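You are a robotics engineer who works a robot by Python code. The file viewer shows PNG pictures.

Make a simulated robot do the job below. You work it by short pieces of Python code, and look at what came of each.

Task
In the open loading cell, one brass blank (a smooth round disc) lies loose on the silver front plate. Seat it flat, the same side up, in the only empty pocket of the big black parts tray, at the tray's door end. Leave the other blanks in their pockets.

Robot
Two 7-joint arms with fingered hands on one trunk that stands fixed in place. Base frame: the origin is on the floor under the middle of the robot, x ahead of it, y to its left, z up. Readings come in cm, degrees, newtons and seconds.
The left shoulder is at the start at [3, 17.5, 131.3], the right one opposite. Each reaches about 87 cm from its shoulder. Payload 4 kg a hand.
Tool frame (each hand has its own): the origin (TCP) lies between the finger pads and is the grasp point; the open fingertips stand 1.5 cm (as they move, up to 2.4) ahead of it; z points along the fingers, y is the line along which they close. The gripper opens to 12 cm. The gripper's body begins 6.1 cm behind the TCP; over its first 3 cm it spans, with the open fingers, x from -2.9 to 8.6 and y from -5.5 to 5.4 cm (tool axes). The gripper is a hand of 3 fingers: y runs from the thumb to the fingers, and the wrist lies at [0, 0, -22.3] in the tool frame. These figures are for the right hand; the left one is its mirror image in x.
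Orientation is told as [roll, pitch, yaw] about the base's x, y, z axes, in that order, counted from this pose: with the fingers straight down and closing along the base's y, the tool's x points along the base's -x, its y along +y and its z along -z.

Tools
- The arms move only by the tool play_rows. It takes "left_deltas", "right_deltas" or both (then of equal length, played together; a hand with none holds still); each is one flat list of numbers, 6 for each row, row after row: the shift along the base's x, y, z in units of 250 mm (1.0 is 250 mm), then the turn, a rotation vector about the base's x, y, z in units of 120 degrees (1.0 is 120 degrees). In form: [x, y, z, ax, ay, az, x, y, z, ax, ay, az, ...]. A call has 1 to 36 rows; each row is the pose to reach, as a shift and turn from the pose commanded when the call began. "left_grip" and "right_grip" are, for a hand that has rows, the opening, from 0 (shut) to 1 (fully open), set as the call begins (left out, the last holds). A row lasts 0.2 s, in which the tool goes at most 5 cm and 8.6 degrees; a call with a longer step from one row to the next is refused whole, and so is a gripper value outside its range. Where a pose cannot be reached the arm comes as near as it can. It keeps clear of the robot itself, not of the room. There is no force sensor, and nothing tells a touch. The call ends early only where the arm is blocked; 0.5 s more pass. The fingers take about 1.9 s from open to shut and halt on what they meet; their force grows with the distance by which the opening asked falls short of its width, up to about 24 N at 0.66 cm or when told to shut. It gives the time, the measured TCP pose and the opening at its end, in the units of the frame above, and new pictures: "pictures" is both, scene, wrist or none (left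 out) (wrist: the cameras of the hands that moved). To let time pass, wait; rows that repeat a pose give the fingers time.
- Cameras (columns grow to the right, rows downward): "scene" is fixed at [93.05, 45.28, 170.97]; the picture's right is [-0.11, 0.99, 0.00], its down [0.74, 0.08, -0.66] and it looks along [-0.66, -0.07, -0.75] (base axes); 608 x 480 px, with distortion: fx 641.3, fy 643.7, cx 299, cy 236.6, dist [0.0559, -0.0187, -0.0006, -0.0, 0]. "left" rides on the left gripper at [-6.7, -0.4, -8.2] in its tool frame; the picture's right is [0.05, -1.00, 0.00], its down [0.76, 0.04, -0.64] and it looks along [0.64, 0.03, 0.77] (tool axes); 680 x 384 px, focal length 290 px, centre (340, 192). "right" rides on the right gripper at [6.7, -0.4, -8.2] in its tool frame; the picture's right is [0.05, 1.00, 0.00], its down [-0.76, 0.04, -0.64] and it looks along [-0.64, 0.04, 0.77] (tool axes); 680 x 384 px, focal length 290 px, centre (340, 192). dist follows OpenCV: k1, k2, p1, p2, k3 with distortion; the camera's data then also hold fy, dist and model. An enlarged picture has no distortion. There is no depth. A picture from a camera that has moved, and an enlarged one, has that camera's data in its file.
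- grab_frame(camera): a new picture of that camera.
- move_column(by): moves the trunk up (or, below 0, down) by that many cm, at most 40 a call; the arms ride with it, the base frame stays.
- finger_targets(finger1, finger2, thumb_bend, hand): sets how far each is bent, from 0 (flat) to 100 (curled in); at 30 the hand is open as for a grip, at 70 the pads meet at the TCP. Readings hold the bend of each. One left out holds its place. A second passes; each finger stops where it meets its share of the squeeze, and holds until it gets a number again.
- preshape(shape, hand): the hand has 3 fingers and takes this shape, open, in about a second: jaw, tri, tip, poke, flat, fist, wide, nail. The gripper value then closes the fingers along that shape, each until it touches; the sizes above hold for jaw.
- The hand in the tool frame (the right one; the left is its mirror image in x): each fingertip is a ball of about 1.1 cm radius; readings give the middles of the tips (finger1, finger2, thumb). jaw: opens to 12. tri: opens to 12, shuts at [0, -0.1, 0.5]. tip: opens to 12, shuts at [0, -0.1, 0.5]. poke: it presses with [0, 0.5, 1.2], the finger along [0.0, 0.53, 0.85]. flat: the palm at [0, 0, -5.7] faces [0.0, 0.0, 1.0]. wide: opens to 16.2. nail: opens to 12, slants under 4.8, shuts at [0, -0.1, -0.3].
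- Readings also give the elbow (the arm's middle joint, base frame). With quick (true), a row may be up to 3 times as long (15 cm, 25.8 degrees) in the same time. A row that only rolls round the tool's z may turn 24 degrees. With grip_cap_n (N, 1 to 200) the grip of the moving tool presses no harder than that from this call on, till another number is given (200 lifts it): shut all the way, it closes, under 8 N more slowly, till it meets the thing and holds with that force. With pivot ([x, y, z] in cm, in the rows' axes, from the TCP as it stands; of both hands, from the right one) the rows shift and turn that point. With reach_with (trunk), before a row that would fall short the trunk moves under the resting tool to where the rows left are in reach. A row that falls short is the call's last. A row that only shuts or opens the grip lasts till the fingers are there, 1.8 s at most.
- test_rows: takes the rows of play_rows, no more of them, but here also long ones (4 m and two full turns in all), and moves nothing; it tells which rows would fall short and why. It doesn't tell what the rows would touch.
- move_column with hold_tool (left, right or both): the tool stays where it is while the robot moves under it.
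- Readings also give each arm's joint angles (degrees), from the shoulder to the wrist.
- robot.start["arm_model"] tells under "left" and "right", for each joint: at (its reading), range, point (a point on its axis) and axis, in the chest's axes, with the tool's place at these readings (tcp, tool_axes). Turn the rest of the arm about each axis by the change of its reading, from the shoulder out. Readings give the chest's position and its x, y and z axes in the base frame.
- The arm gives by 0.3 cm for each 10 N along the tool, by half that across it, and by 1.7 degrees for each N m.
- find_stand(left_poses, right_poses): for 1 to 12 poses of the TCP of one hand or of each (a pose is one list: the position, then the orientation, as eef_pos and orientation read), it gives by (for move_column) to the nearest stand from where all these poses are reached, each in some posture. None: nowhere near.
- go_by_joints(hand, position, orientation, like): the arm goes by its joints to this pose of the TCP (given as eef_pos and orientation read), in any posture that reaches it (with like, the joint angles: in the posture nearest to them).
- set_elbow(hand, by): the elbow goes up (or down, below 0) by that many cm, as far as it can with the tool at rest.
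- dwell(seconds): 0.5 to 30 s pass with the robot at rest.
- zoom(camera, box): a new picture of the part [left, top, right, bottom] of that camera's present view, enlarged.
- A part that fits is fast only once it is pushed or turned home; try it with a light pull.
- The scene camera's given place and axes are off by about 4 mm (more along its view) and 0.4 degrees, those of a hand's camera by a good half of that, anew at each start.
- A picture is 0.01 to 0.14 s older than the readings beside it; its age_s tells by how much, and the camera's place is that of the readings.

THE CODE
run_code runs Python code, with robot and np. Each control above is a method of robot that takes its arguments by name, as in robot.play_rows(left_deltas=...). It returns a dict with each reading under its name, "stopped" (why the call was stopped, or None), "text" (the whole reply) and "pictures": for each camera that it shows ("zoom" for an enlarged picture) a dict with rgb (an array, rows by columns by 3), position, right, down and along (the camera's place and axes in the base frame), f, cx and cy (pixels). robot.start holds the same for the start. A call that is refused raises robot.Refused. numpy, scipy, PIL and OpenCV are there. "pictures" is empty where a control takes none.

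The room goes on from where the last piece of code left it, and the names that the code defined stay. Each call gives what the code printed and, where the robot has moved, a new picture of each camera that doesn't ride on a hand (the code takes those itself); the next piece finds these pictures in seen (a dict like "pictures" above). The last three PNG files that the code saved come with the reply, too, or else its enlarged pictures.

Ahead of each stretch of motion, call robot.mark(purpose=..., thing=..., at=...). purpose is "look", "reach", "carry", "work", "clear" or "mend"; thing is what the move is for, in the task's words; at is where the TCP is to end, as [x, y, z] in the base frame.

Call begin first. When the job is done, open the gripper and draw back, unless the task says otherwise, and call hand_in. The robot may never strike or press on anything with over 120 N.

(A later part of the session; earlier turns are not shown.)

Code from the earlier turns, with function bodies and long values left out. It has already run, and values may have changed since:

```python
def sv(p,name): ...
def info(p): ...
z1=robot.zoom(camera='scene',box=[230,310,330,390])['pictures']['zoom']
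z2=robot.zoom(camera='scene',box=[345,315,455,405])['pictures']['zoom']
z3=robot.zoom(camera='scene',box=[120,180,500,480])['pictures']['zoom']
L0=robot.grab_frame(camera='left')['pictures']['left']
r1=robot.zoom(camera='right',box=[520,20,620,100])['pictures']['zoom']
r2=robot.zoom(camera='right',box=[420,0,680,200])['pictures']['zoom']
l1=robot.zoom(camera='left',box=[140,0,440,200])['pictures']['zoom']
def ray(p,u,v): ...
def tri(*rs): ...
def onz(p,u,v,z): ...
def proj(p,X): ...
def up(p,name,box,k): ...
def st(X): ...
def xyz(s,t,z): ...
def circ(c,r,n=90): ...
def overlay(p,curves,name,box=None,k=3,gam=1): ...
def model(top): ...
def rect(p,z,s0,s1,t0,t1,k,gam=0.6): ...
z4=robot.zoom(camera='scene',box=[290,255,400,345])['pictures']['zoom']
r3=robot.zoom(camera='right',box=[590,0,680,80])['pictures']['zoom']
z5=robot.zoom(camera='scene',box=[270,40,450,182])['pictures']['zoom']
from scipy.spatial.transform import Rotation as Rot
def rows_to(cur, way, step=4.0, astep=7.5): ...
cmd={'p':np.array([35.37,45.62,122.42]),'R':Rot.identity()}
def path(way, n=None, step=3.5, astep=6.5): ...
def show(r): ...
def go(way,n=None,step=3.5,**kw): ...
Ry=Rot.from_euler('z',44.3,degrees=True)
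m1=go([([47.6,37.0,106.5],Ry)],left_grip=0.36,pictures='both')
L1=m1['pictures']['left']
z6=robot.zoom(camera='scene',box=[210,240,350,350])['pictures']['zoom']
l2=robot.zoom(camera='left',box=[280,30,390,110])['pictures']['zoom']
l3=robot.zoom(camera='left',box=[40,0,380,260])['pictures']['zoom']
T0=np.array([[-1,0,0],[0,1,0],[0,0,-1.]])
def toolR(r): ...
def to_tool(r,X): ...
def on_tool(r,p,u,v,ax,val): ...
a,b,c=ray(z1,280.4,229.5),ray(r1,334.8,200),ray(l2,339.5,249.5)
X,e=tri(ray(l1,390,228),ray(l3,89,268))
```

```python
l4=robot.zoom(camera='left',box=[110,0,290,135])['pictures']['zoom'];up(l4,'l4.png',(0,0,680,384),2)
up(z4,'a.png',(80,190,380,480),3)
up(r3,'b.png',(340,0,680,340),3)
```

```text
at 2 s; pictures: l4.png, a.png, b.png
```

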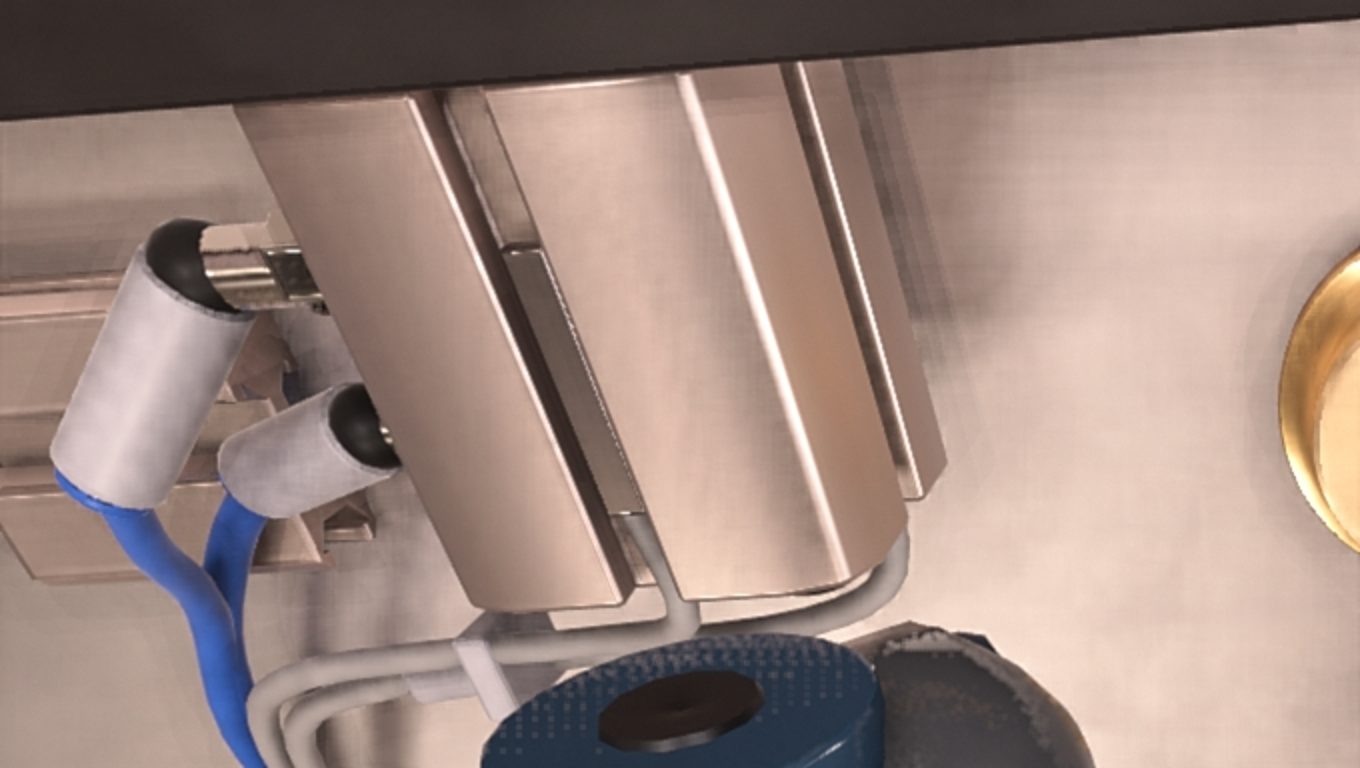

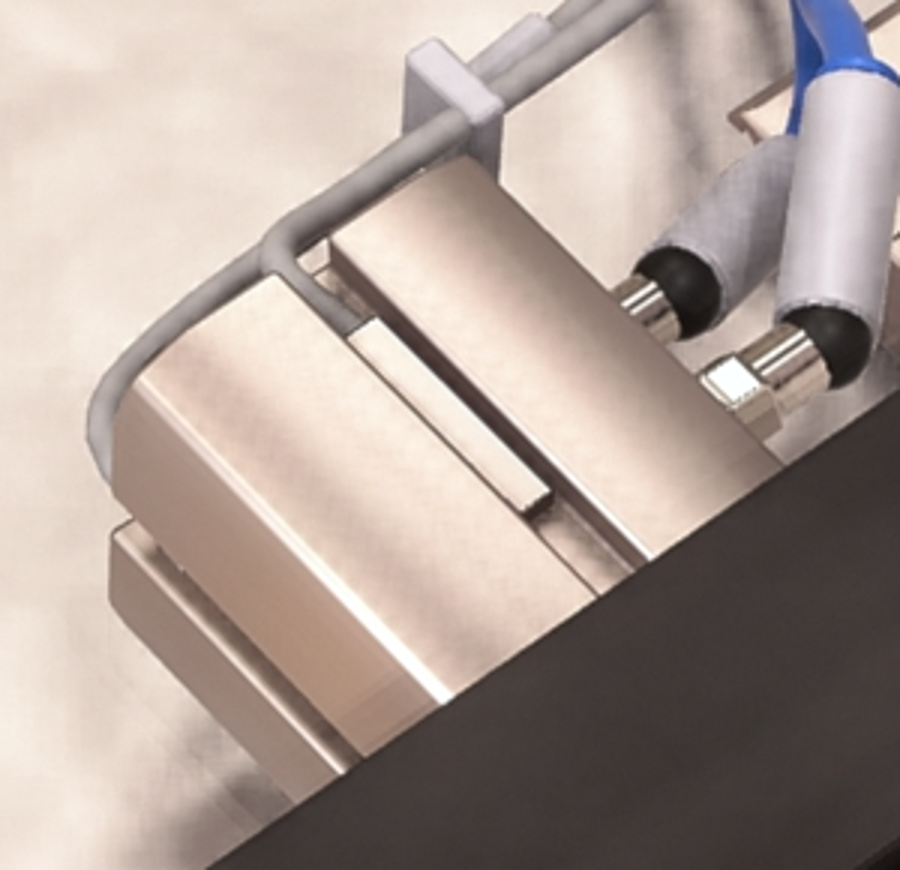

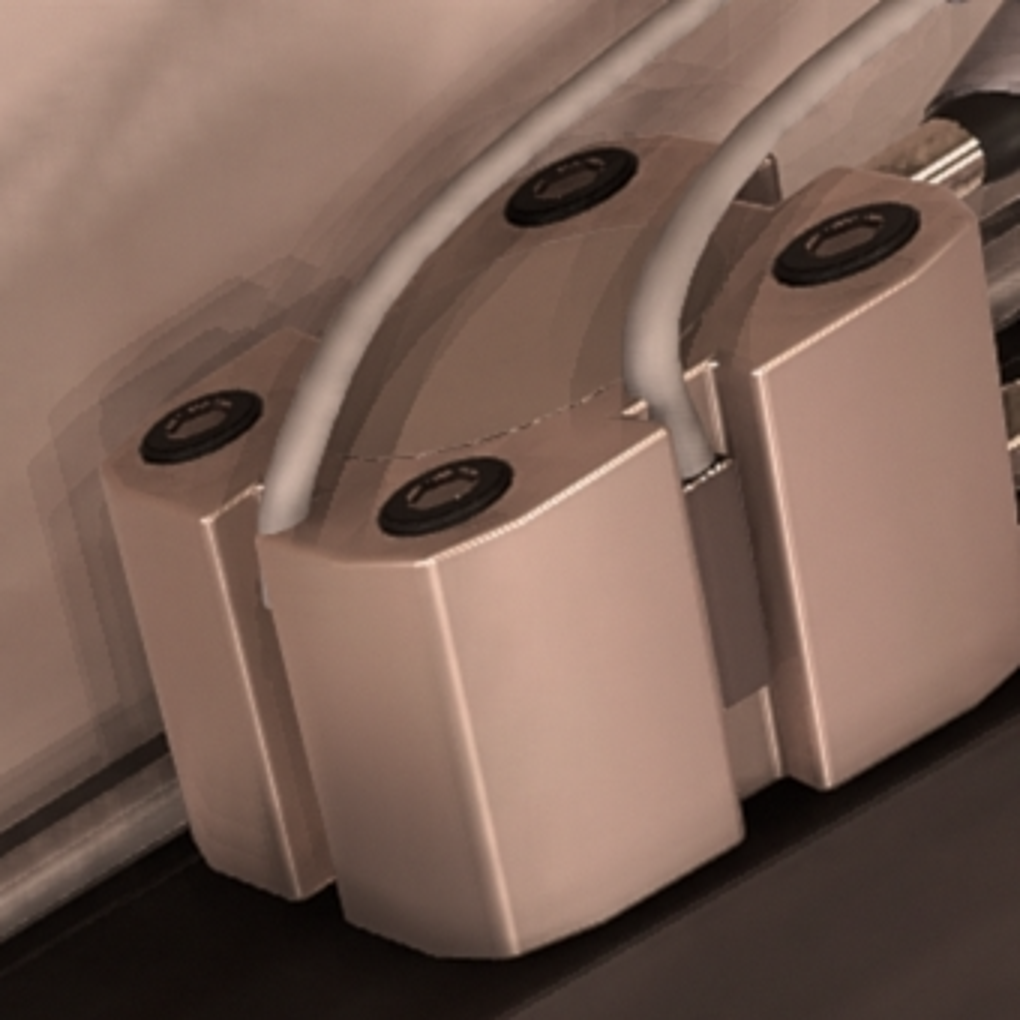

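```python
from scipy.optimize import least_squares
obs={ # name: [(camgroup, picture, u, v)]
'pin':[('S',z1,280.4,229.5),('R',r1,334.8,200),('L',l2,339.5,249.5)],
'A':[('L',l4,845/2,580/2),('S',z4,80+140/3,190+378/3),('R',r3,340+427/3,563/3)],
'B':[('L',l4,683/2,600/2),('S',z4,80+275/3,190+272/3),('R',r3,340+663/3,430/3)],
'C':[('L',l4,622/2,603/2),('S',z4,80+330/3,190+238/3),('R',r3,340+757/3,372/3)],
'D':[('L',l4,922/2,498/2),('S',z4,80+113/3,190+530/3),('R',r3,340+207/3,521/3)],
'F':[('L',l4,947/2,462/2),('S',z4,80+108/3,190+603/3),('R',r3,340+103/3,465/3)],
'scrA':[('S',z3,103,280),('R',r2,278,120)],
'scrB':[('S',z3,404.5,90),('L',l1,390,228),('L',l3,89,268)],
'scrC':[('R',r2,337,221),('L',L1,491.5,11.5)],
'b2':[('S',z2,135.5,348),('R',r2,618,222)],
'h1':[('S',z3,476,168),('L',l1,222,25)],
}
def adj(p,e):
    M=np.array([p['right'],p['down'],p['along']]).T
    M2=M@Rot.from_rotvec(e[3:6],degrees=True).as_matrix()
    q=dict(p);q['position']=np.array(p['position'])+M@e[:3];q['right'],q['down'],q['along']=M2.T
    return q
def bundle(obs,extra=None):
    names=list(obs);X0=[tri(*[ray(p,u,v) for g,p,u,v in obs[n]])[0] for n in names]
    sig=np.array([.3,.3,.5,.3,.3,.3]+[.15,.15,.2,.15,.15,.15]*2)
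    def res(x):
        E={'S':x[:6],'L':x[6:12],'R':x[12:18]};X=x[18:].reshape(-1,3);out=list(x[:18]/sig)
        for n,Xi in zip(names,X):
            for g,p,u,v in obs[n]:
                q=adj(p,E[g]);dist=np.linalg.norm(Xi-q['position'])
                out+=list((proj(q,Xi)-[u,v])/p['f']*dist/np.hypot(0.05,dist*1.0/p['f']))
        if extra: out+=extra(dict(zip(names,X)))
        return np.array(out)
    s=least_squares(res,np.concatenate([np.zeros(18),np.ravel(X0)]),loss='soft_l1')
    C=np.linalg.inv(s.jac.T@s.jac);sd=np.sqrt(np.diag(C))[18:].reshape(-1,3)
    X=dict(zip(names,s.x[18:].reshape(-1,3)))
    for n,d in zip(names,sd): print(n,X[n].round(2),st(X[n]),d.round(2))
    print('cost',s.cost,s.x[:18].round(2))
    return X,{'S':s.x[:6],'L':s.x[6:12],'R':s.x[12:18]}
X,E=bundle(obs,lambda X:[(X['scrA'][2]-X['scrB'][2])/0.05,(X['scrA'][2]-X['scrC'][2])/0.05])
# nominal hand camera in the tool frame
Mt=np.array([[0.0524,-0.9987,0.0],[0.7649,0.0391,-0.643],[0.6421,0.0349,0.7659]])
def toolcam(p):
    q=dict(p);q['position']=np.array([-6.7,-0.4,-8.2]);q['right'],q['down'],q['along']=Mt;return q
def ball(p,c,r=1.1):
    d=np.array(c)-p['position'];D=np.linalg.norm(d);d/=D;a=np.cross(d,[1,0,0]);a/=np.linalg.norm(a);b=np.cross(d,a)
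    return [np.array(c)+r*D/np.sqrt(D*D-r*r)*(np.cos(t)*a+np.sin(t)*b) for t in np.linspace(0,2*np.pi,60)]
l5=robot.zoom(camera='left',box=[150,90,510,290])['pictures']['zoom']
q=toolcam(l5);overlay(q,[ball(q,t) for t in m1['left_fingertips']],'a.png',None,2,0.7)
```

```text
pin [47.69 37.18 96.25] [60.09 -6.7  96.25] [0.11 0.12 0.2 ]
A [43.95 41.56 99.54] [60.49 -0.95 99.54] [0.12 0.12 0.19]
B [42.88 42.61 99.72] [60.45  0.55 99.72] [0.12 0.12 0.19]
C [42.44 43.05 99.72] [60.44  1.16 99.72] [0.12 0.12 0.19]
D [44.09 41.4  97.44] [60.47 -1.16 97.44] [0.12 0.12 0.2 ]
F [43.93 41.39 96.06] [60.35 -1.06 96.06] [0.12 0.12 0.2 ]
scrA [48.99 24.68 94.41] [ 52.3  -16.55  94.41] [0.13 0.14 0.2 ]
scrB [24.47 49.4  94.41] [52.02 18.27 94.41] [0.17 0.13 0.2 ]
scrC [56.63 32.39 94.4 ] [ 63.15 -16.37  94.4 ] [0.12 0.13 0.2 ]
b2 [53.13 49.45 99.89] [72.57 -1.72 99.89] [0.12 0.13 0.21]
h1 [ 37.94  55.51 100.28] [ 65.93  13.23 100.28] [0.12 0.12 0.3 ]
cost 2.5544168783951013 [-0.    0.03  0.06 -0.12  0.   -0.05  0.11  0.02  0.04 -0.06 -0.01  0.02
  0.05 -0.03 -0.08  0.    0.09 -0.02]
at 2 s; pictures: a.png
```

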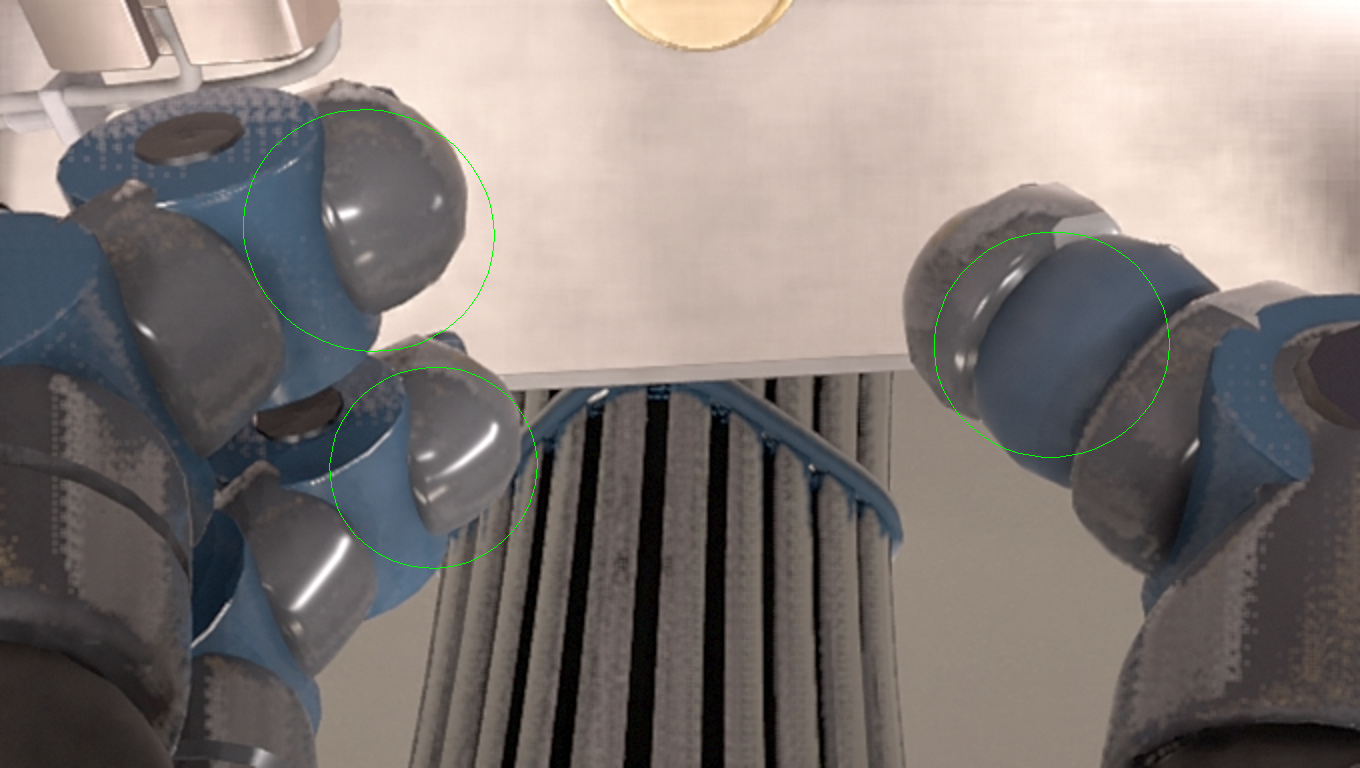

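```python
def toolcamR(p):
    q=dict(p);q['position']=np.array([6.7,-0.4,-8.2]);M=Mt*np.array([-1,1,1]);q['right'],q['down'],q['along']=-M[0],M[1],M[2];return q
r5=robot.zoom(camera='right',box=[40,100,660,330])['pictures']['zoom']
q=toolcamR(r5);overlay(q,[ball(q,t) for t in robot.start['right_fingertips']],'a.png',(0,30,680,330),2,0.7)
q=toolcam(L0);overlay(q,[ball(q,t) for t in robot.start['left_fingertips']],'b.png',(0,80,680,350),2,0.7)
q=adj(z6,E['S']);TCP1=np.array(L1['position'])-toolR(m1)@np.array([-6.7,-0.4,-8.2]);print(TCP1)
overlay(q,[ball(q,TCP1+toolR(m1)@np.array(t)) for t in m1['left_fingertips']],'c.png',(20,120,560,440),2,0.7)
```

```text
[ 47.6209556   36.97858086 106.63801802]
at 2 s; pictures: a.png, b.png, c.png
```

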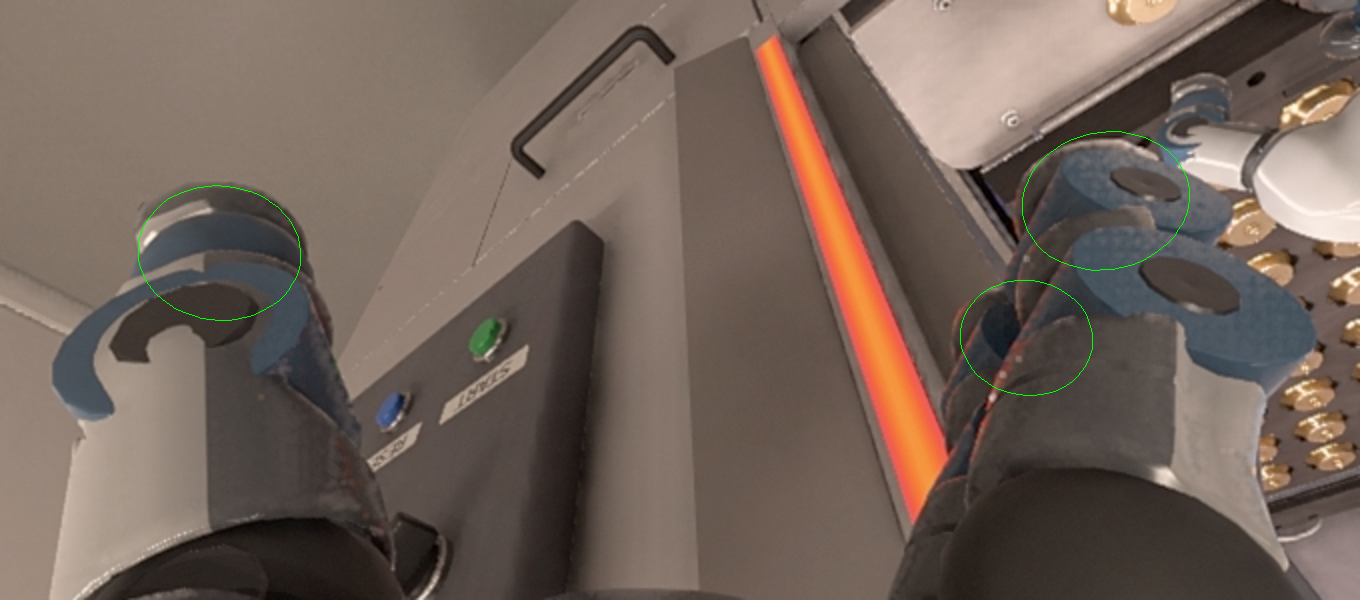

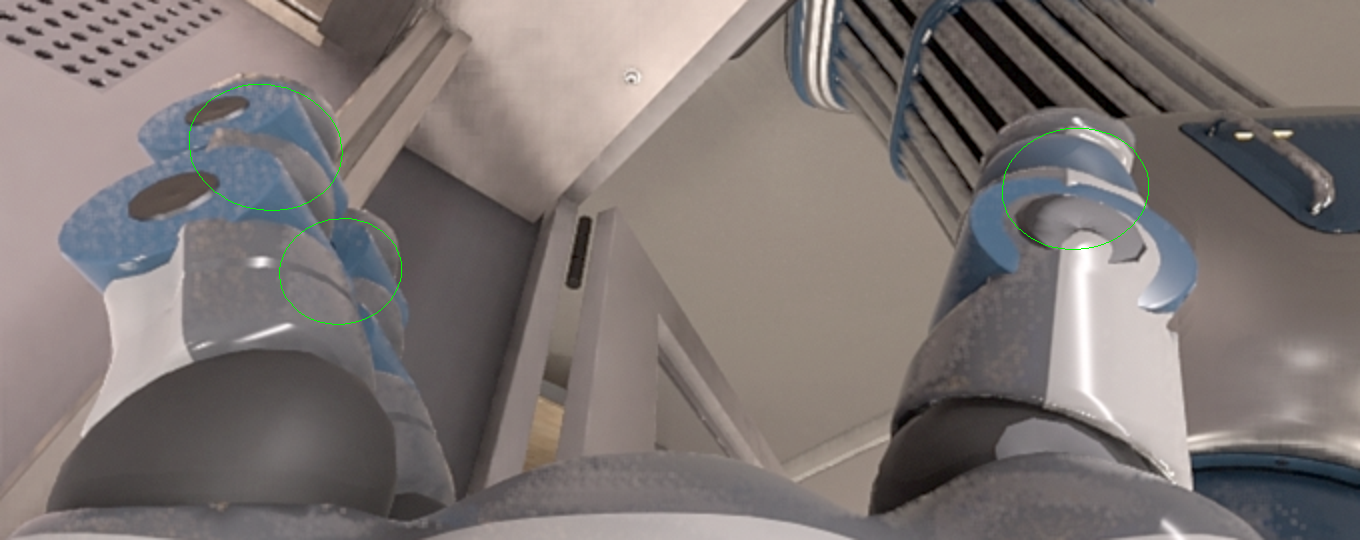

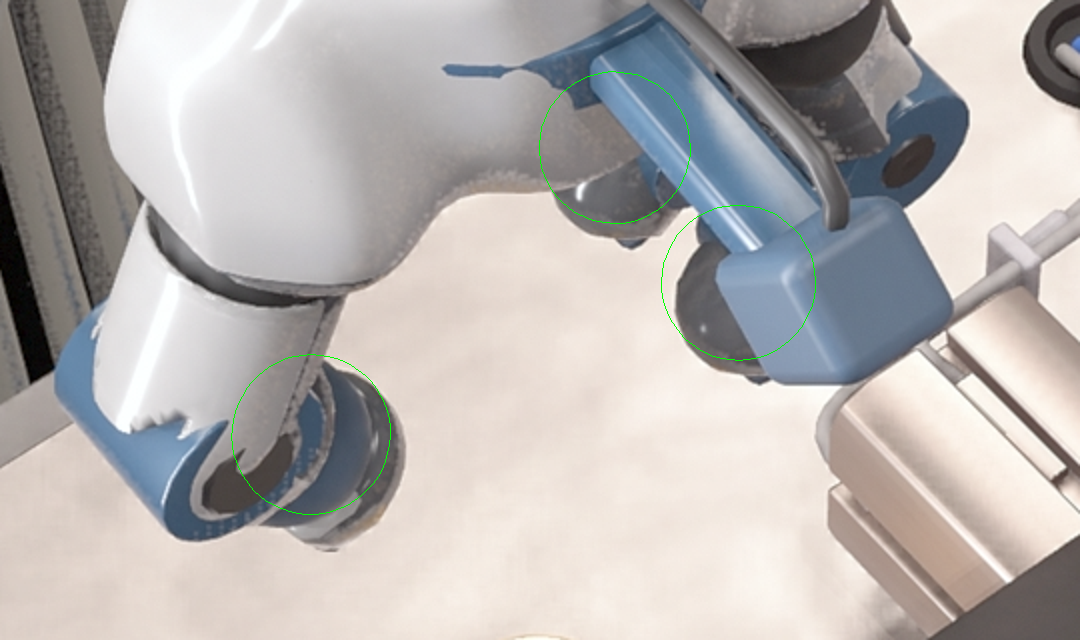

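```python
r6=robot.zoom(camera='right',box=[550,40,680,170])['pictures']['zoom'];up(r6,'a.png',(0,0,680,384),2)
l6=robot.zoom(camera='left',box=[380,120,600,250])['pictures']['zoom'];up(l6,'b.png',(0,0,680,384),2)
l7=robot.zoom(camera='left',box=[70,100,300,230])['pictures']['zoom'];up(l7,'c.png',(0,0,680,384),2)
print(info(r6),info(l6))
```

```text
{'position': array([ 37.71,   5.45, 137.82]), 'right': array([-0.0537,  0.9986, -0.0019]), 'down': array([0.7647, 0.0423, 0.643 ]), 'along': array([ 0.6421,  0.0331, -0.7659]), 'f': 855.6, 'cx': -324.3, 'cy': 449.0, 'age_s': 0.025} {'position': array([ 52.65,  41.42, 114.84]), 'right': array([ 0.6611, -0.7503,  0.0055]), 'down': array([-0.5771, -0.5038,  0.6427]), 'along': array([-0.4794, -0.428 , -0.7661]), 'f': 855.6, 'cx': -103.1, 'cy': 212.7, 'age_s': 0.015}
at 2 s; pictures: a.png, b.png, c.png
```

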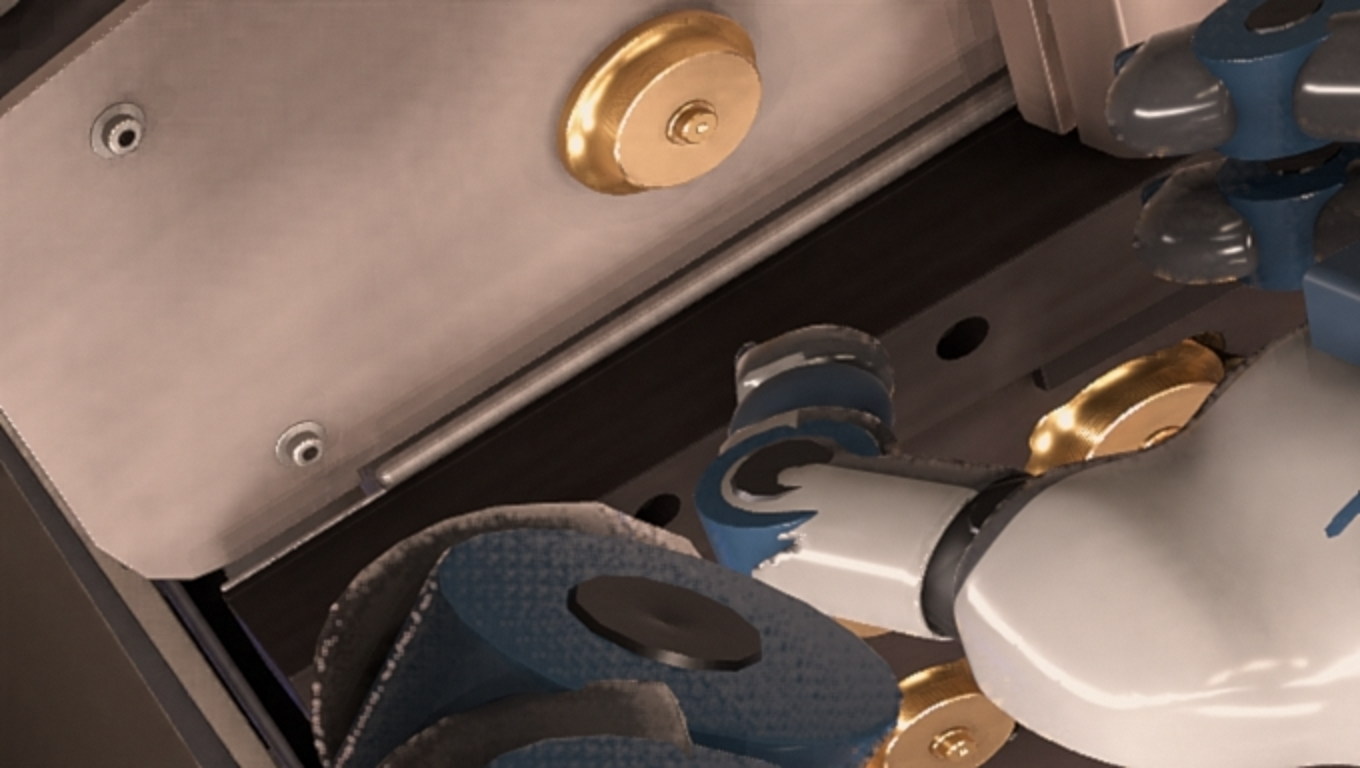

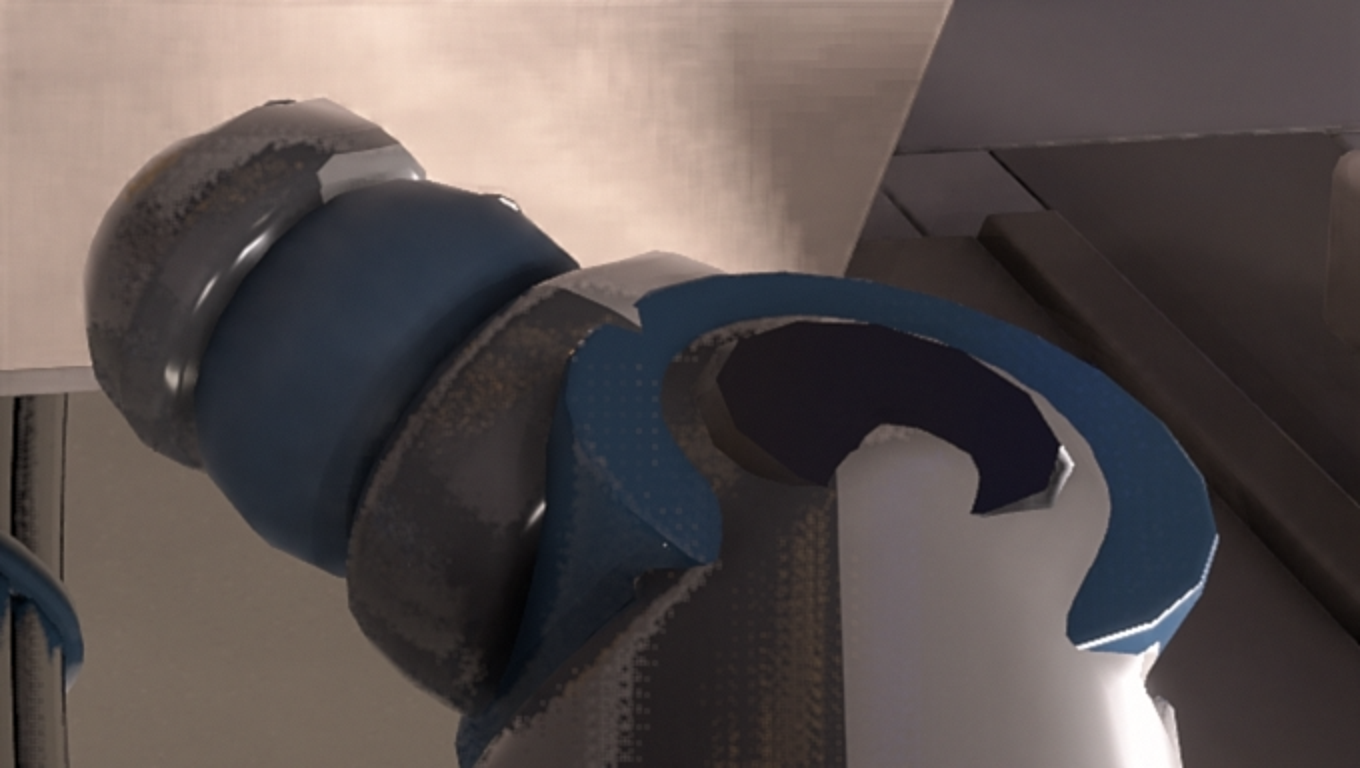

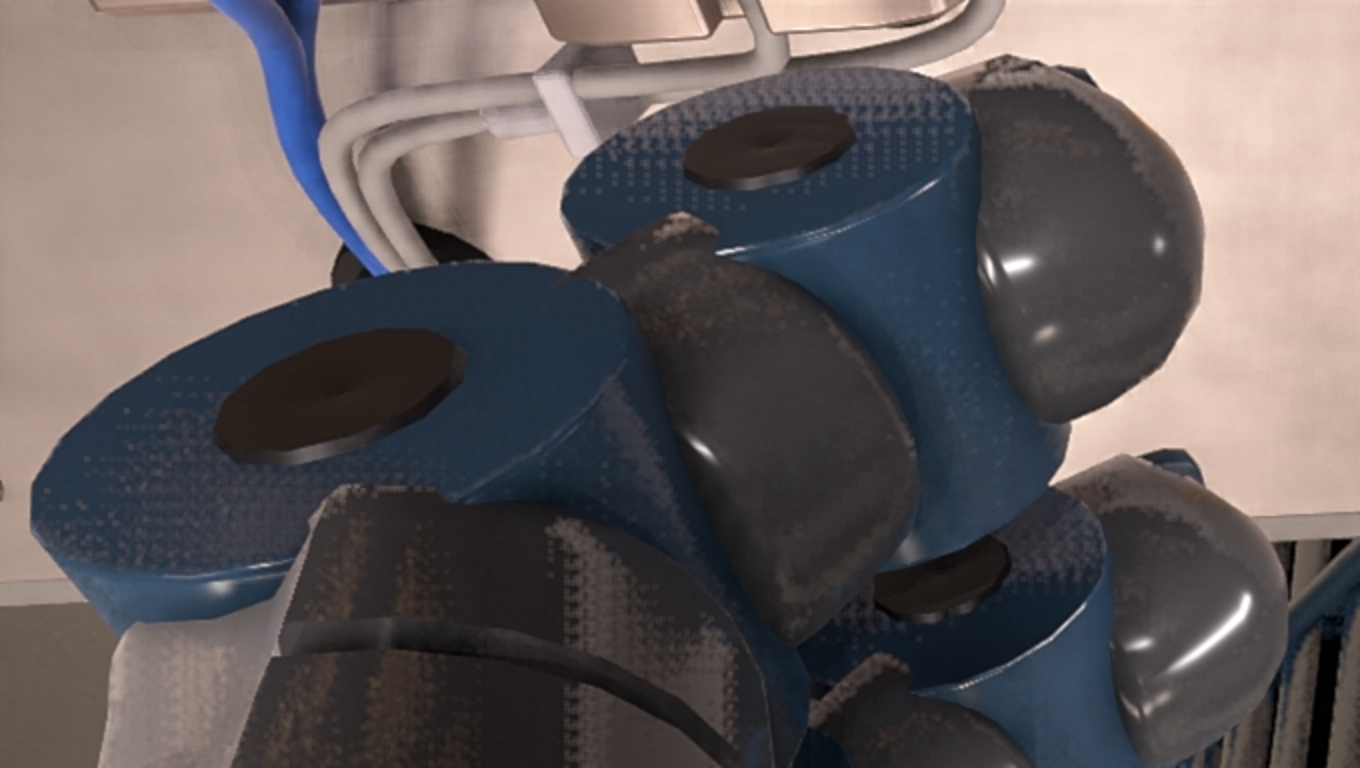

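```python
obs['mid1']=[('L',l7,340/2,390/2),('S',z6,473.8,200.5)]
obs['thumb1']=[('L',l6,888/2,420/2),('S',z6,143,359.5)]
obs['nail1']=[('L',l7,1085/2,72/2),('S',z6,400,311),('R',r6,1147/2,188/2)]
obs['nail2']=[('L',l7,1188/2,458/2),('S',z6,335,243),('R',r6,1119/2,58/2)]
obs['nailT']=[('L',l6,280/2,101/2),('S',z6,185,395),('R',r6,745/2,347/2)]
obs['mid0']=[('L',L0,87,177.5),('S',z5,482,346)]
obs['dist0']=[('L',L0,108.5,134.7),('S',z5,502,400)]
obs['thumb0']=[('L',L0,540,194),('S',z5,135,299)]
obs['scrA'][1]=('R',r6,127/2,136/2);obs['scrC'][0]=('R',r6,310/2,452/2)
mirror={'mid0':(r5,595,171.5),'dist0':(r6,665/2,617/2),'thumb0':(r5,91.5,192.5)}
def cam_tool(p):
    # tool pose from a left picture's nominal camera
    M=np.array([p['right'],p['down'],p['along']]).T;R=M@np.linalg.inv(Mt.T)
    R=Rot.from_matrix(R).as_matrix()
    return np.array(p['position'])-R@np.array([-6.7,-0.4,-8.2]),R
P0,Rt0=cam_tool(L0)
def bundle2(obs):
    names=list(obs);X0=[tri(*[ray(p,u,v) for g,p,u,v in obs[n]])[0] for n in names]
    sig=np.array([.3,.3,.5,.3,.3,.3]+[.2,.2,.25,.2,.2,.2]*2)
    def res(x):
        E={'S':x[:6],'L':x[6:12],'R':x[12:18]};X=dict(zip(names,x[18:].reshape(-1,3)));out=list(x[:18]/sig)
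        def rr(q,Xi,u,v):
            dist=np.linalg.norm(Xi-q['position']);return list((proj(q,Xi)-[u,v])/q['f']*dist/np.hypot(0.04,dist*1.0/q['f']))
        for n in names:
            for g,p,u,v in obs[n]: out+=rr(adj(p,E[g]),X[n],u,v)
        for n,(p,u,v) in mirror.items():
            out+=rr(adj(toolcamR(p),E['R']),(Rt0.T@(X[n]-P0))*[-1,1,1],u,v)
        out+=[(X['scrA'][2]-X['scrB'][2])/0.05,(X['scrA'][2]-X['scrC'][2])/0.05]
        P1,R1=cam_tool(L1)
        out+=[(R1.T@(X['nailT']-P1))[0]/0.1,((R1.T@(X['nail1']-P1))[0]+(R1.T@(X['nail2']-P1))[0])/0.15]
        return np.array(out)
    s=least_squares(res,np.concatenate([np.zeros(18),np.ravel(X0)]),loss='soft_l1')
    C=np.linalg.inv(s.jac.T@s.jac);sd=np.sqrt(np.diag(C))[18:].reshape(-1,3)
    X=dict(zip(names,s.x[18:].reshape(-1,3)))
    for n,d in zip(names,sd): print(n,X[n].round(2),st(X[n]),d.round(2))
    print('cost',s.cost,s.x[:18].round(2))
    return X,{'S':s.x[:6],'L':s.x[6:12],'R':s.x[12:18]}
X,E=bundle2(obs)
P1,R1=cam_tool(L1);print(P1,Rot.from_matrix(R1@T0.T).as_euler('xyz',degrees=True))
for n in ['mid1','thumb1','nail1','nail2','nailT','pin']: print(n,(R1.T@(X[n]-P1)).round(2))
for n in ['mid0','dist0','thumb0']: print(n,(Rt0.T@(X[n]-P0)).round(2))
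q=adj(toolcam(l5),E['L']);overlay(q,[ball(q,t) for t in m1['left_fingertips']],'a.png',None,2,0.7)
q=adj(r6,E['R']);overlay(q,[ball(q,P1+R1@np.array(t)) for t in m1['left_fingertips']],'b.png',None,2,0.7)
```

```text
pin [47.6  37.14 96.5 ] [60.   -6.66 96.5 ] [0.09 0.11 0.22]
A [43.91 41.51 99.78] [60.42 -0.96 99.78] [0.09 0.11 0.22]
B [42.85 42.55 99.96] [60.38  0.52 99.96] [0.1  0.12 0.22]
C [42.42 42.98 99.95] [60.38  1.14 99.95] [0.1  0.11 0.22]
D [44.04 41.35 97.69] [60.4  -1.17 97.69] [0.1  0.11 0.22]
F [43.88 41.34 96.32] [60.28 -1.06 96.32] [0.1  0.11 0.22]
scrA [48.87 24.81 94.8 ] [ 52.3  -16.38  94.8 ] [0.11 0.13 0.22]
scrB [24.57 49.35 94.77] [52.05 18.16 94.77] [0.16 0.15 0.23]
scrC [56.49 32.47 94.82] [ 63.11 -16.22  94.82] [0.12 0.12 0.22]
b2 [ 53.03  49.35 100.08] [ 72.42  -1.72 100.08] [0.12 0.11 0.23]
h1 [ 37.85  55.5  100.44] [ 65.86  13.29 100.44] [0.11 0.12 0.31]
mid1 [ 46.08  42.47 109.07] [ 62.64  -1.79 109.07] [0.21 0.11 0.27]
thumb1 [ 52.15  34.19 108.99] [ 61.2  -11.95 108.99] [0.11 0.13 0.2 ]
nail1 [ 46.43  40.51 103.91] [ 61.52  -3.44 103.91] [0.09 0.11 0.22]
nail2 [ 44.21  38.27 104.03] [ 58.37  -3.49 104.03] [0.09 0.11 0.21]
nailT [ 49.95  34.72 103.88] [ 60.   -10.04 103.88] [0.12 0.12 0.24]
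mid0 [ 37.85  51.58 125.2 ] [ 63.12  10.48 125.2 ] [0.11 0.14 0.21]
dist0 [ 37.79  52.53 122.9 ] [ 63.73  11.21 122.9 ] [0.1  0.13 0.22]
thumb0 [ 36.51  40.24 125.  ] [ 54.24   3.3  125.  ] [0.18 0.16 0.23]
cost 29.20218991599318 [-0.11 -0.22  0.25 -0.17  0.07  0.11  0.06  0.21  0.01 -0.04  0.01  0.12
  0.25 -0.11  0.11  0.16  0.12  0.17]
[ 47.618599    36.98262945 106.63727201] [-3.60658135e-01 -3.18637155e-03  4.43869091e+01]
mid1 [-2.74  4.98 -2.46]
thumb1 [-1.29 -5.17 -2.32]
nail1 [-1.62  3.37  2.71]
nail2 [1.53 3.32 2.59]
nailT [-0.08 -3.23  2.77]
pin [-0.09  0.19 10.14]
mid0 [-2.63  5.88 -2.74]
dist0 [-2.57  6.83 -0.43]
thumb0 [-1.29 -5.46 -2.55]
at 2 s; pictures: a.png, b.png
```

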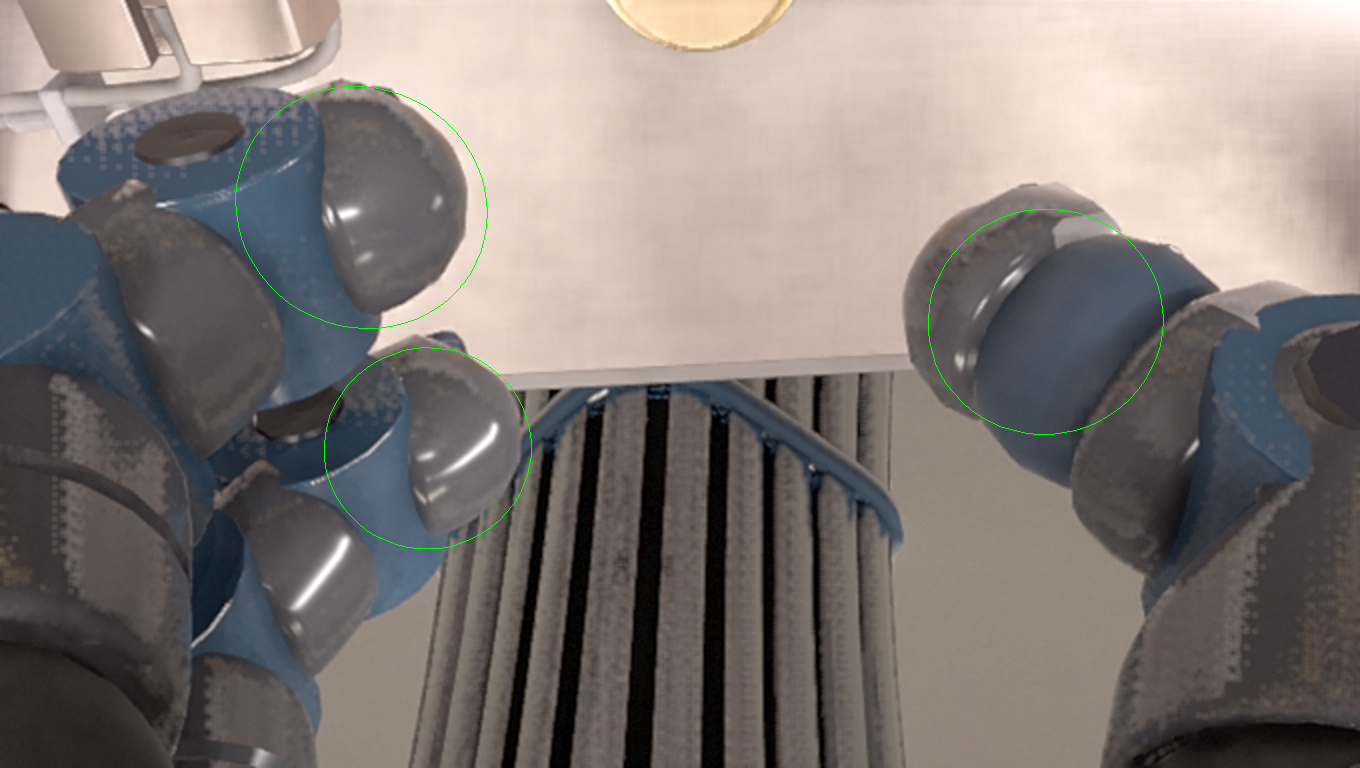

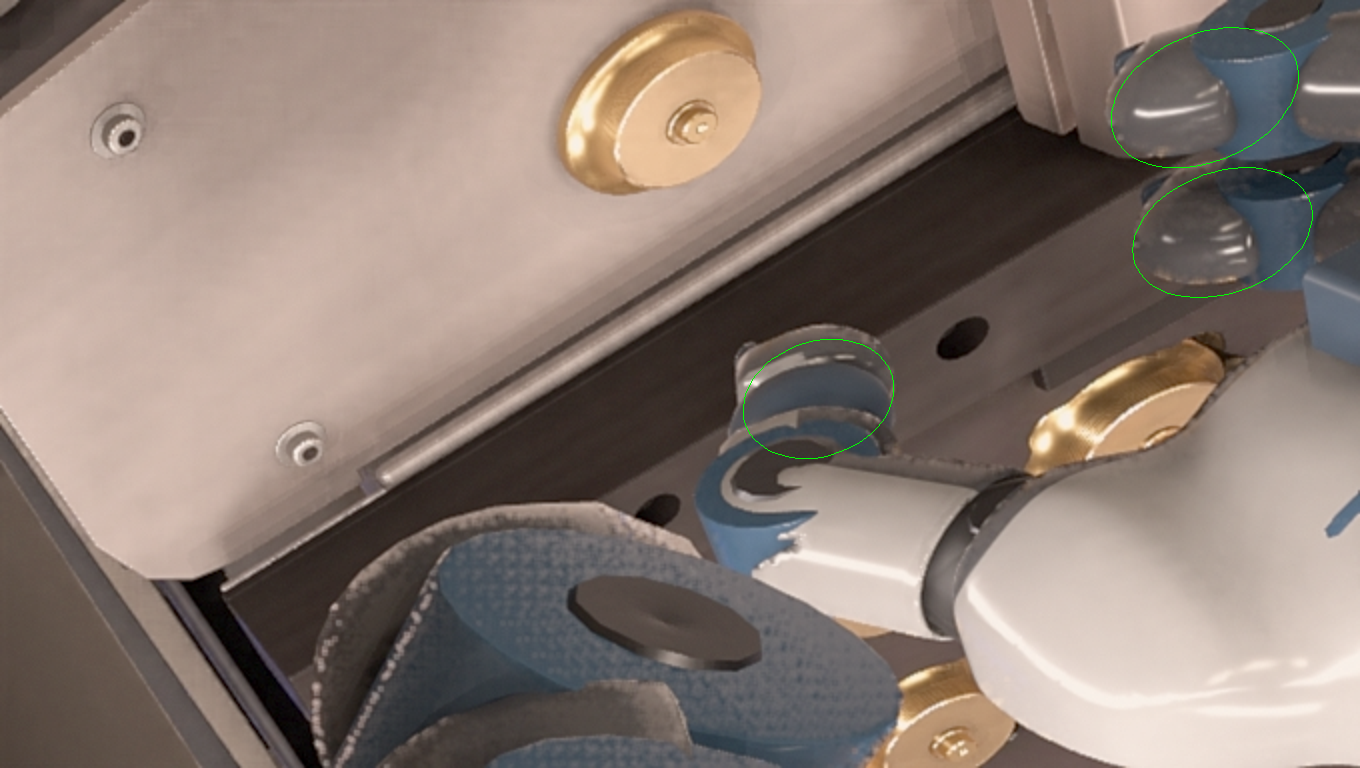

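```python
tg=xyz(60.0,-7.95,99.0);print(tg)
robot.mark(purpose='reach',thing='loose brass blank',at=[float(v) for v in xyz(60.0,-7.95,96.4).round(1)])
m2=go([(tg,Ry)],step=2.2,left_grip=0.47,pictures='both')
L2=m2['pictures']['left'];sv(L2,'l.png')
P2,R2=cam_tool(L2);print(st(P2),Rot.from_matrix(R2@T0.T).as_euler('xyz',degrees=True))
l8=robot.zoom(camera='left',box=[150,60,470,240])['pictures']['zoom'];up(l8,'a.png',(0,0,680,384),2)
r7=robot.zoom(camera='right',box=[520,0,680,110])['pictures']['zoom'];up(r7,'b.png',(0,0,680,384),2)
```

```text
[48.49396554 36.21515989 99.        ]
stopped None
time_s 4.0
left_eef_pos [48.32, 36.21, 98.99]
left_orientation [-0.2, 0.0, 44.4]
left_finger_gap 5.63
left_bend [51.0, 51.0, 51.0]
left_fingertips [[-1.5, 3.91, 0.59], [1.43, 3.89, 0.56], [-0.11, -4.05, 0.26]]
left_elbow [30.78, 29.39, 146.06]
left_joint angles [9.8, 52.2, -22.1, 91.2, -1.8, 30.7, 113.2]
[59.77 -7.98 99.05] [-0.34239264  0.06505461 44.26125393]
at 4 s; pictures: scene, l.png, a.png, b.png
```

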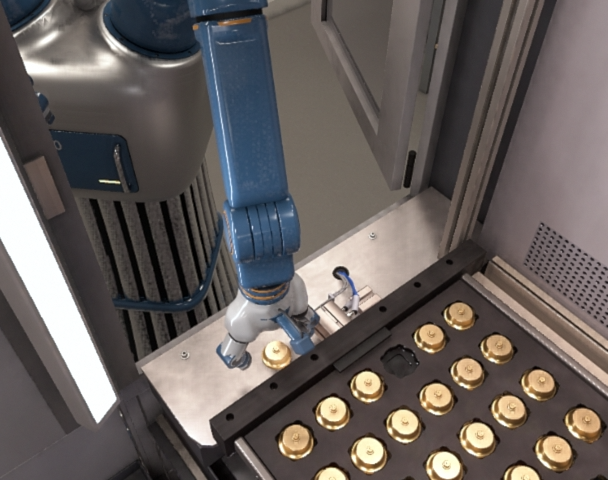

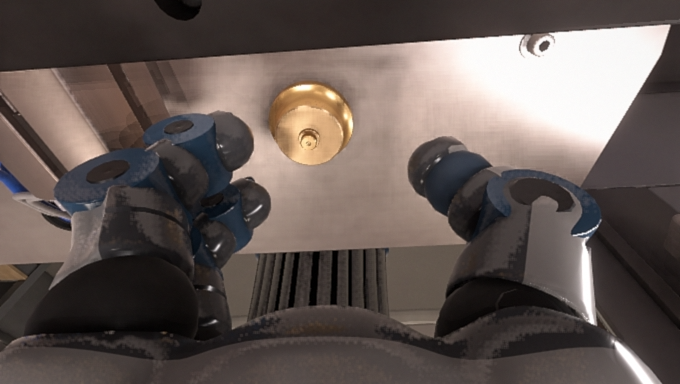

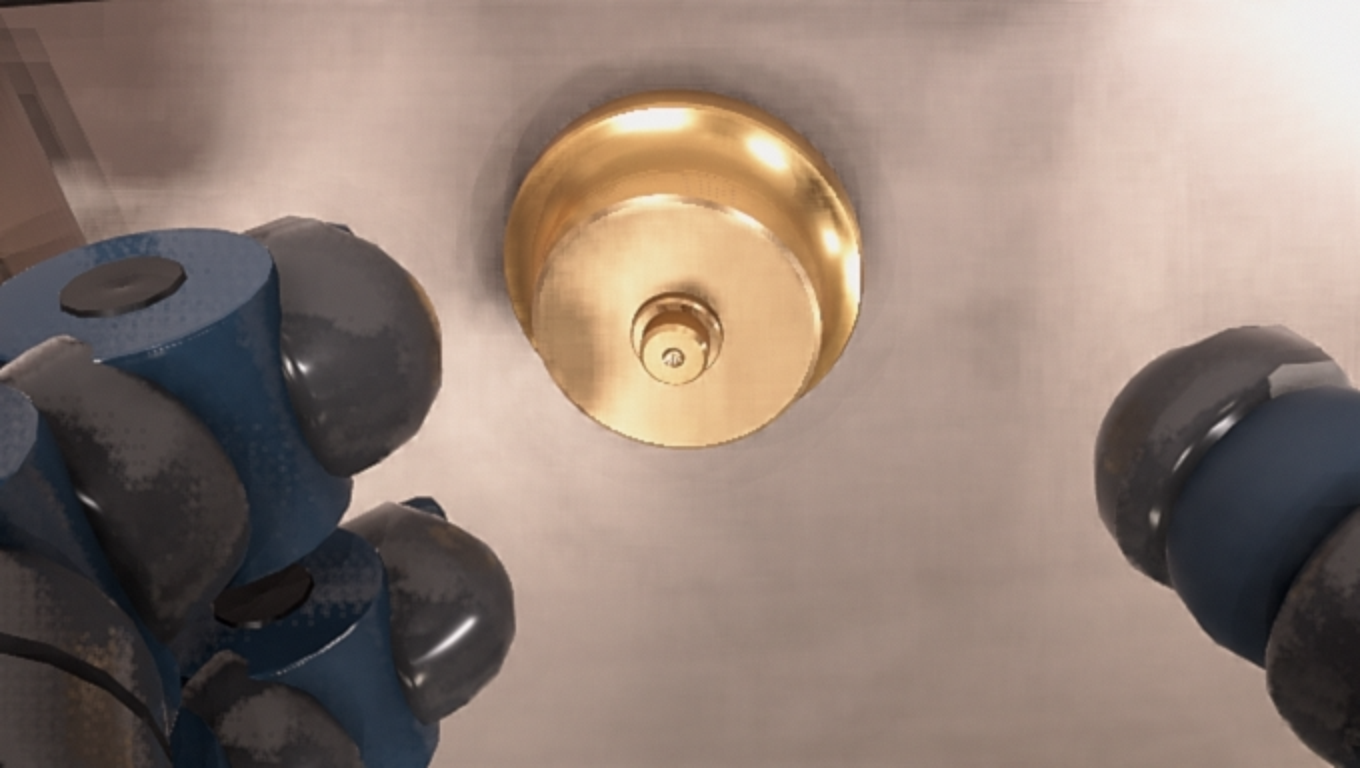

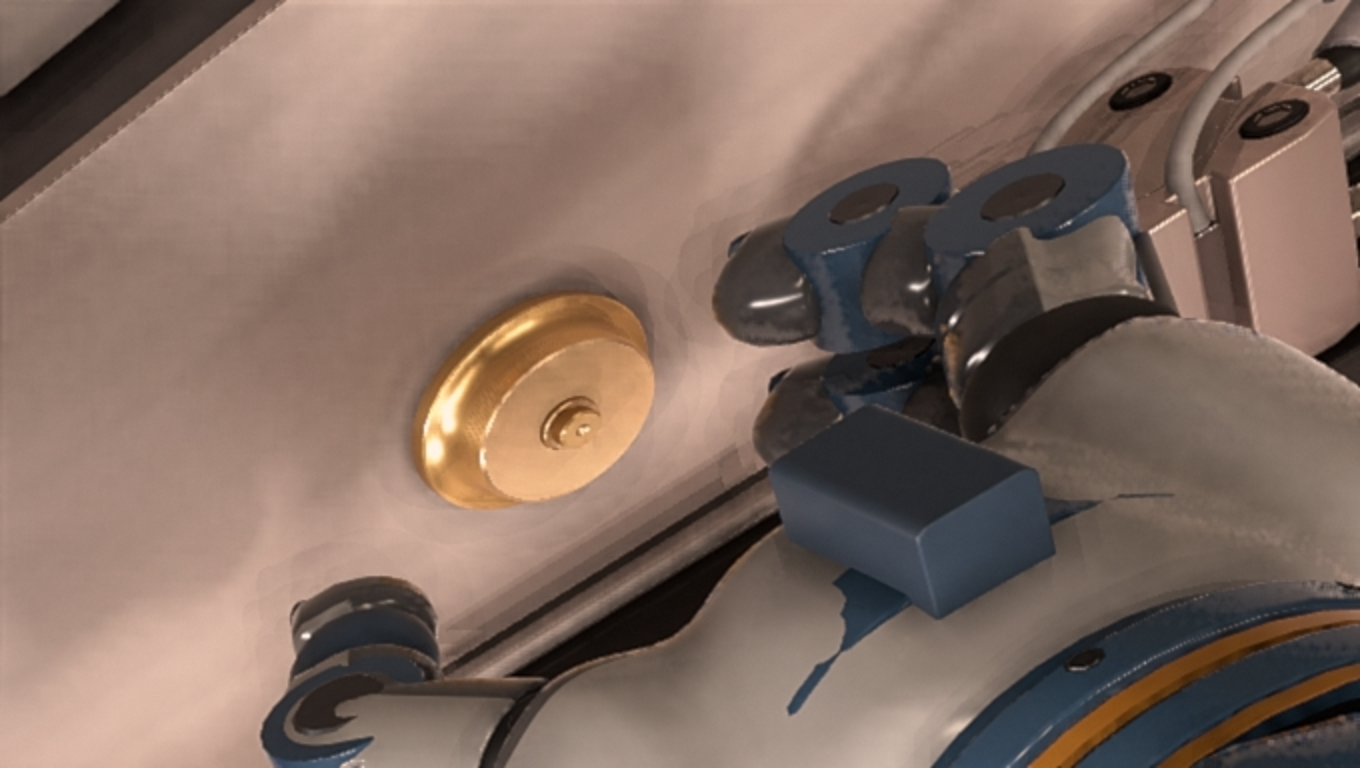

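```python
def ext(q,c,r,up_=np.array([0,0,1.])):
    a=np.cross(up_,[0,1,0]);a/=np.linalg.norm(a);b=np.cross(up_,a)
    pts=np.array([proj(q,np.array(c)+r*(np.cos(t)*a+np.sin(t)*b)) for t in np.linspace(0,2*np.pi,180)])
    return pts[:,0].min(),pts[:,0].max(),pts[:,1].min(),pts[:,1].max()
def fitblank(q,m,x0):
    def res(x):
        f=ext(q,x+[0,0,-1.75],2.02);b=ext(q,x+[0,0,-0.6],1.528)
        return list(proj(q,x)-m['pin'])+[f[0]-m['fl'],f[1]-m['fr'],b[0]-m['bl'],b[1]-m['br'],b[3]-m['bb']]
    s=least_squares(res,x0);return s.x,s.fun.round(1)
q=adj(l8,E['L'])
x,f=fitblank(q,dict(pin=np.array([673,357])/2,fl=505/2,fr=861/2,bl=532/2,br=823/2,bb=448/2),X['pin'])
print(st(x),f,(R2.T@(x-P2)).round(2))
overlay(q,[circ(x+[0,0,dz],r) for r,dz in [(0.35,-0.03),(1.528,-0.6),(2.02,-1.72),(2.02,-2.1)]],'a.png',(230,30,450,240),4)
q2=adj(l2,E['L'])
x2,f=fitblank(q2,dict(pin=np.array([339.5,249.5]),fl=170+80/3,fr=170+943/3,bl=170+170/3,br=170+853/3,bb=20+968/3),X['pin'])
print(st(x2),f)
print('stereo L',tri(ray(q,673/2,357/2),ray(q2,339.5,249.5)))
# mid-joint cap
print('mid cap 2',st(tri(ray(adj(r7,E['R']),1022/2,197/2),ray(adj(r7,E['R']),1022/2,197/2+0.01))[0]) if False else '')
o,d=ray(adj(toolcam(L2),E['L']),107.5,170.5);print('mid cap tool',(o+d*(-2.7-o[0])/d[0]).round(2))
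o,d=ray(adj(toolcam(L2),E['L']),54,192);print('mid outer tool',(o+d*(-2.6-o[0])/d[0]).round(2))
```

```text
[59.86 -6.72 96.34] [ 0.1  0.4 -0.2  1.   0.1 -1.  -0.4] [-0.09  1.27  2.7 ]
[60.04 -6.65 96.54] [ 0.5 -0.4  0.2  0.  -0.3 -0.4  0.5]
stereo L (array([47.61, 37.11, 96.49]), [0.05, 0.05])
mid cap 2 
mid cap tool [-2.7   5.44 -2.58]
mid outer tool [-2.6   6.36 -3.21]
at 4 s; pictures: a.png
```

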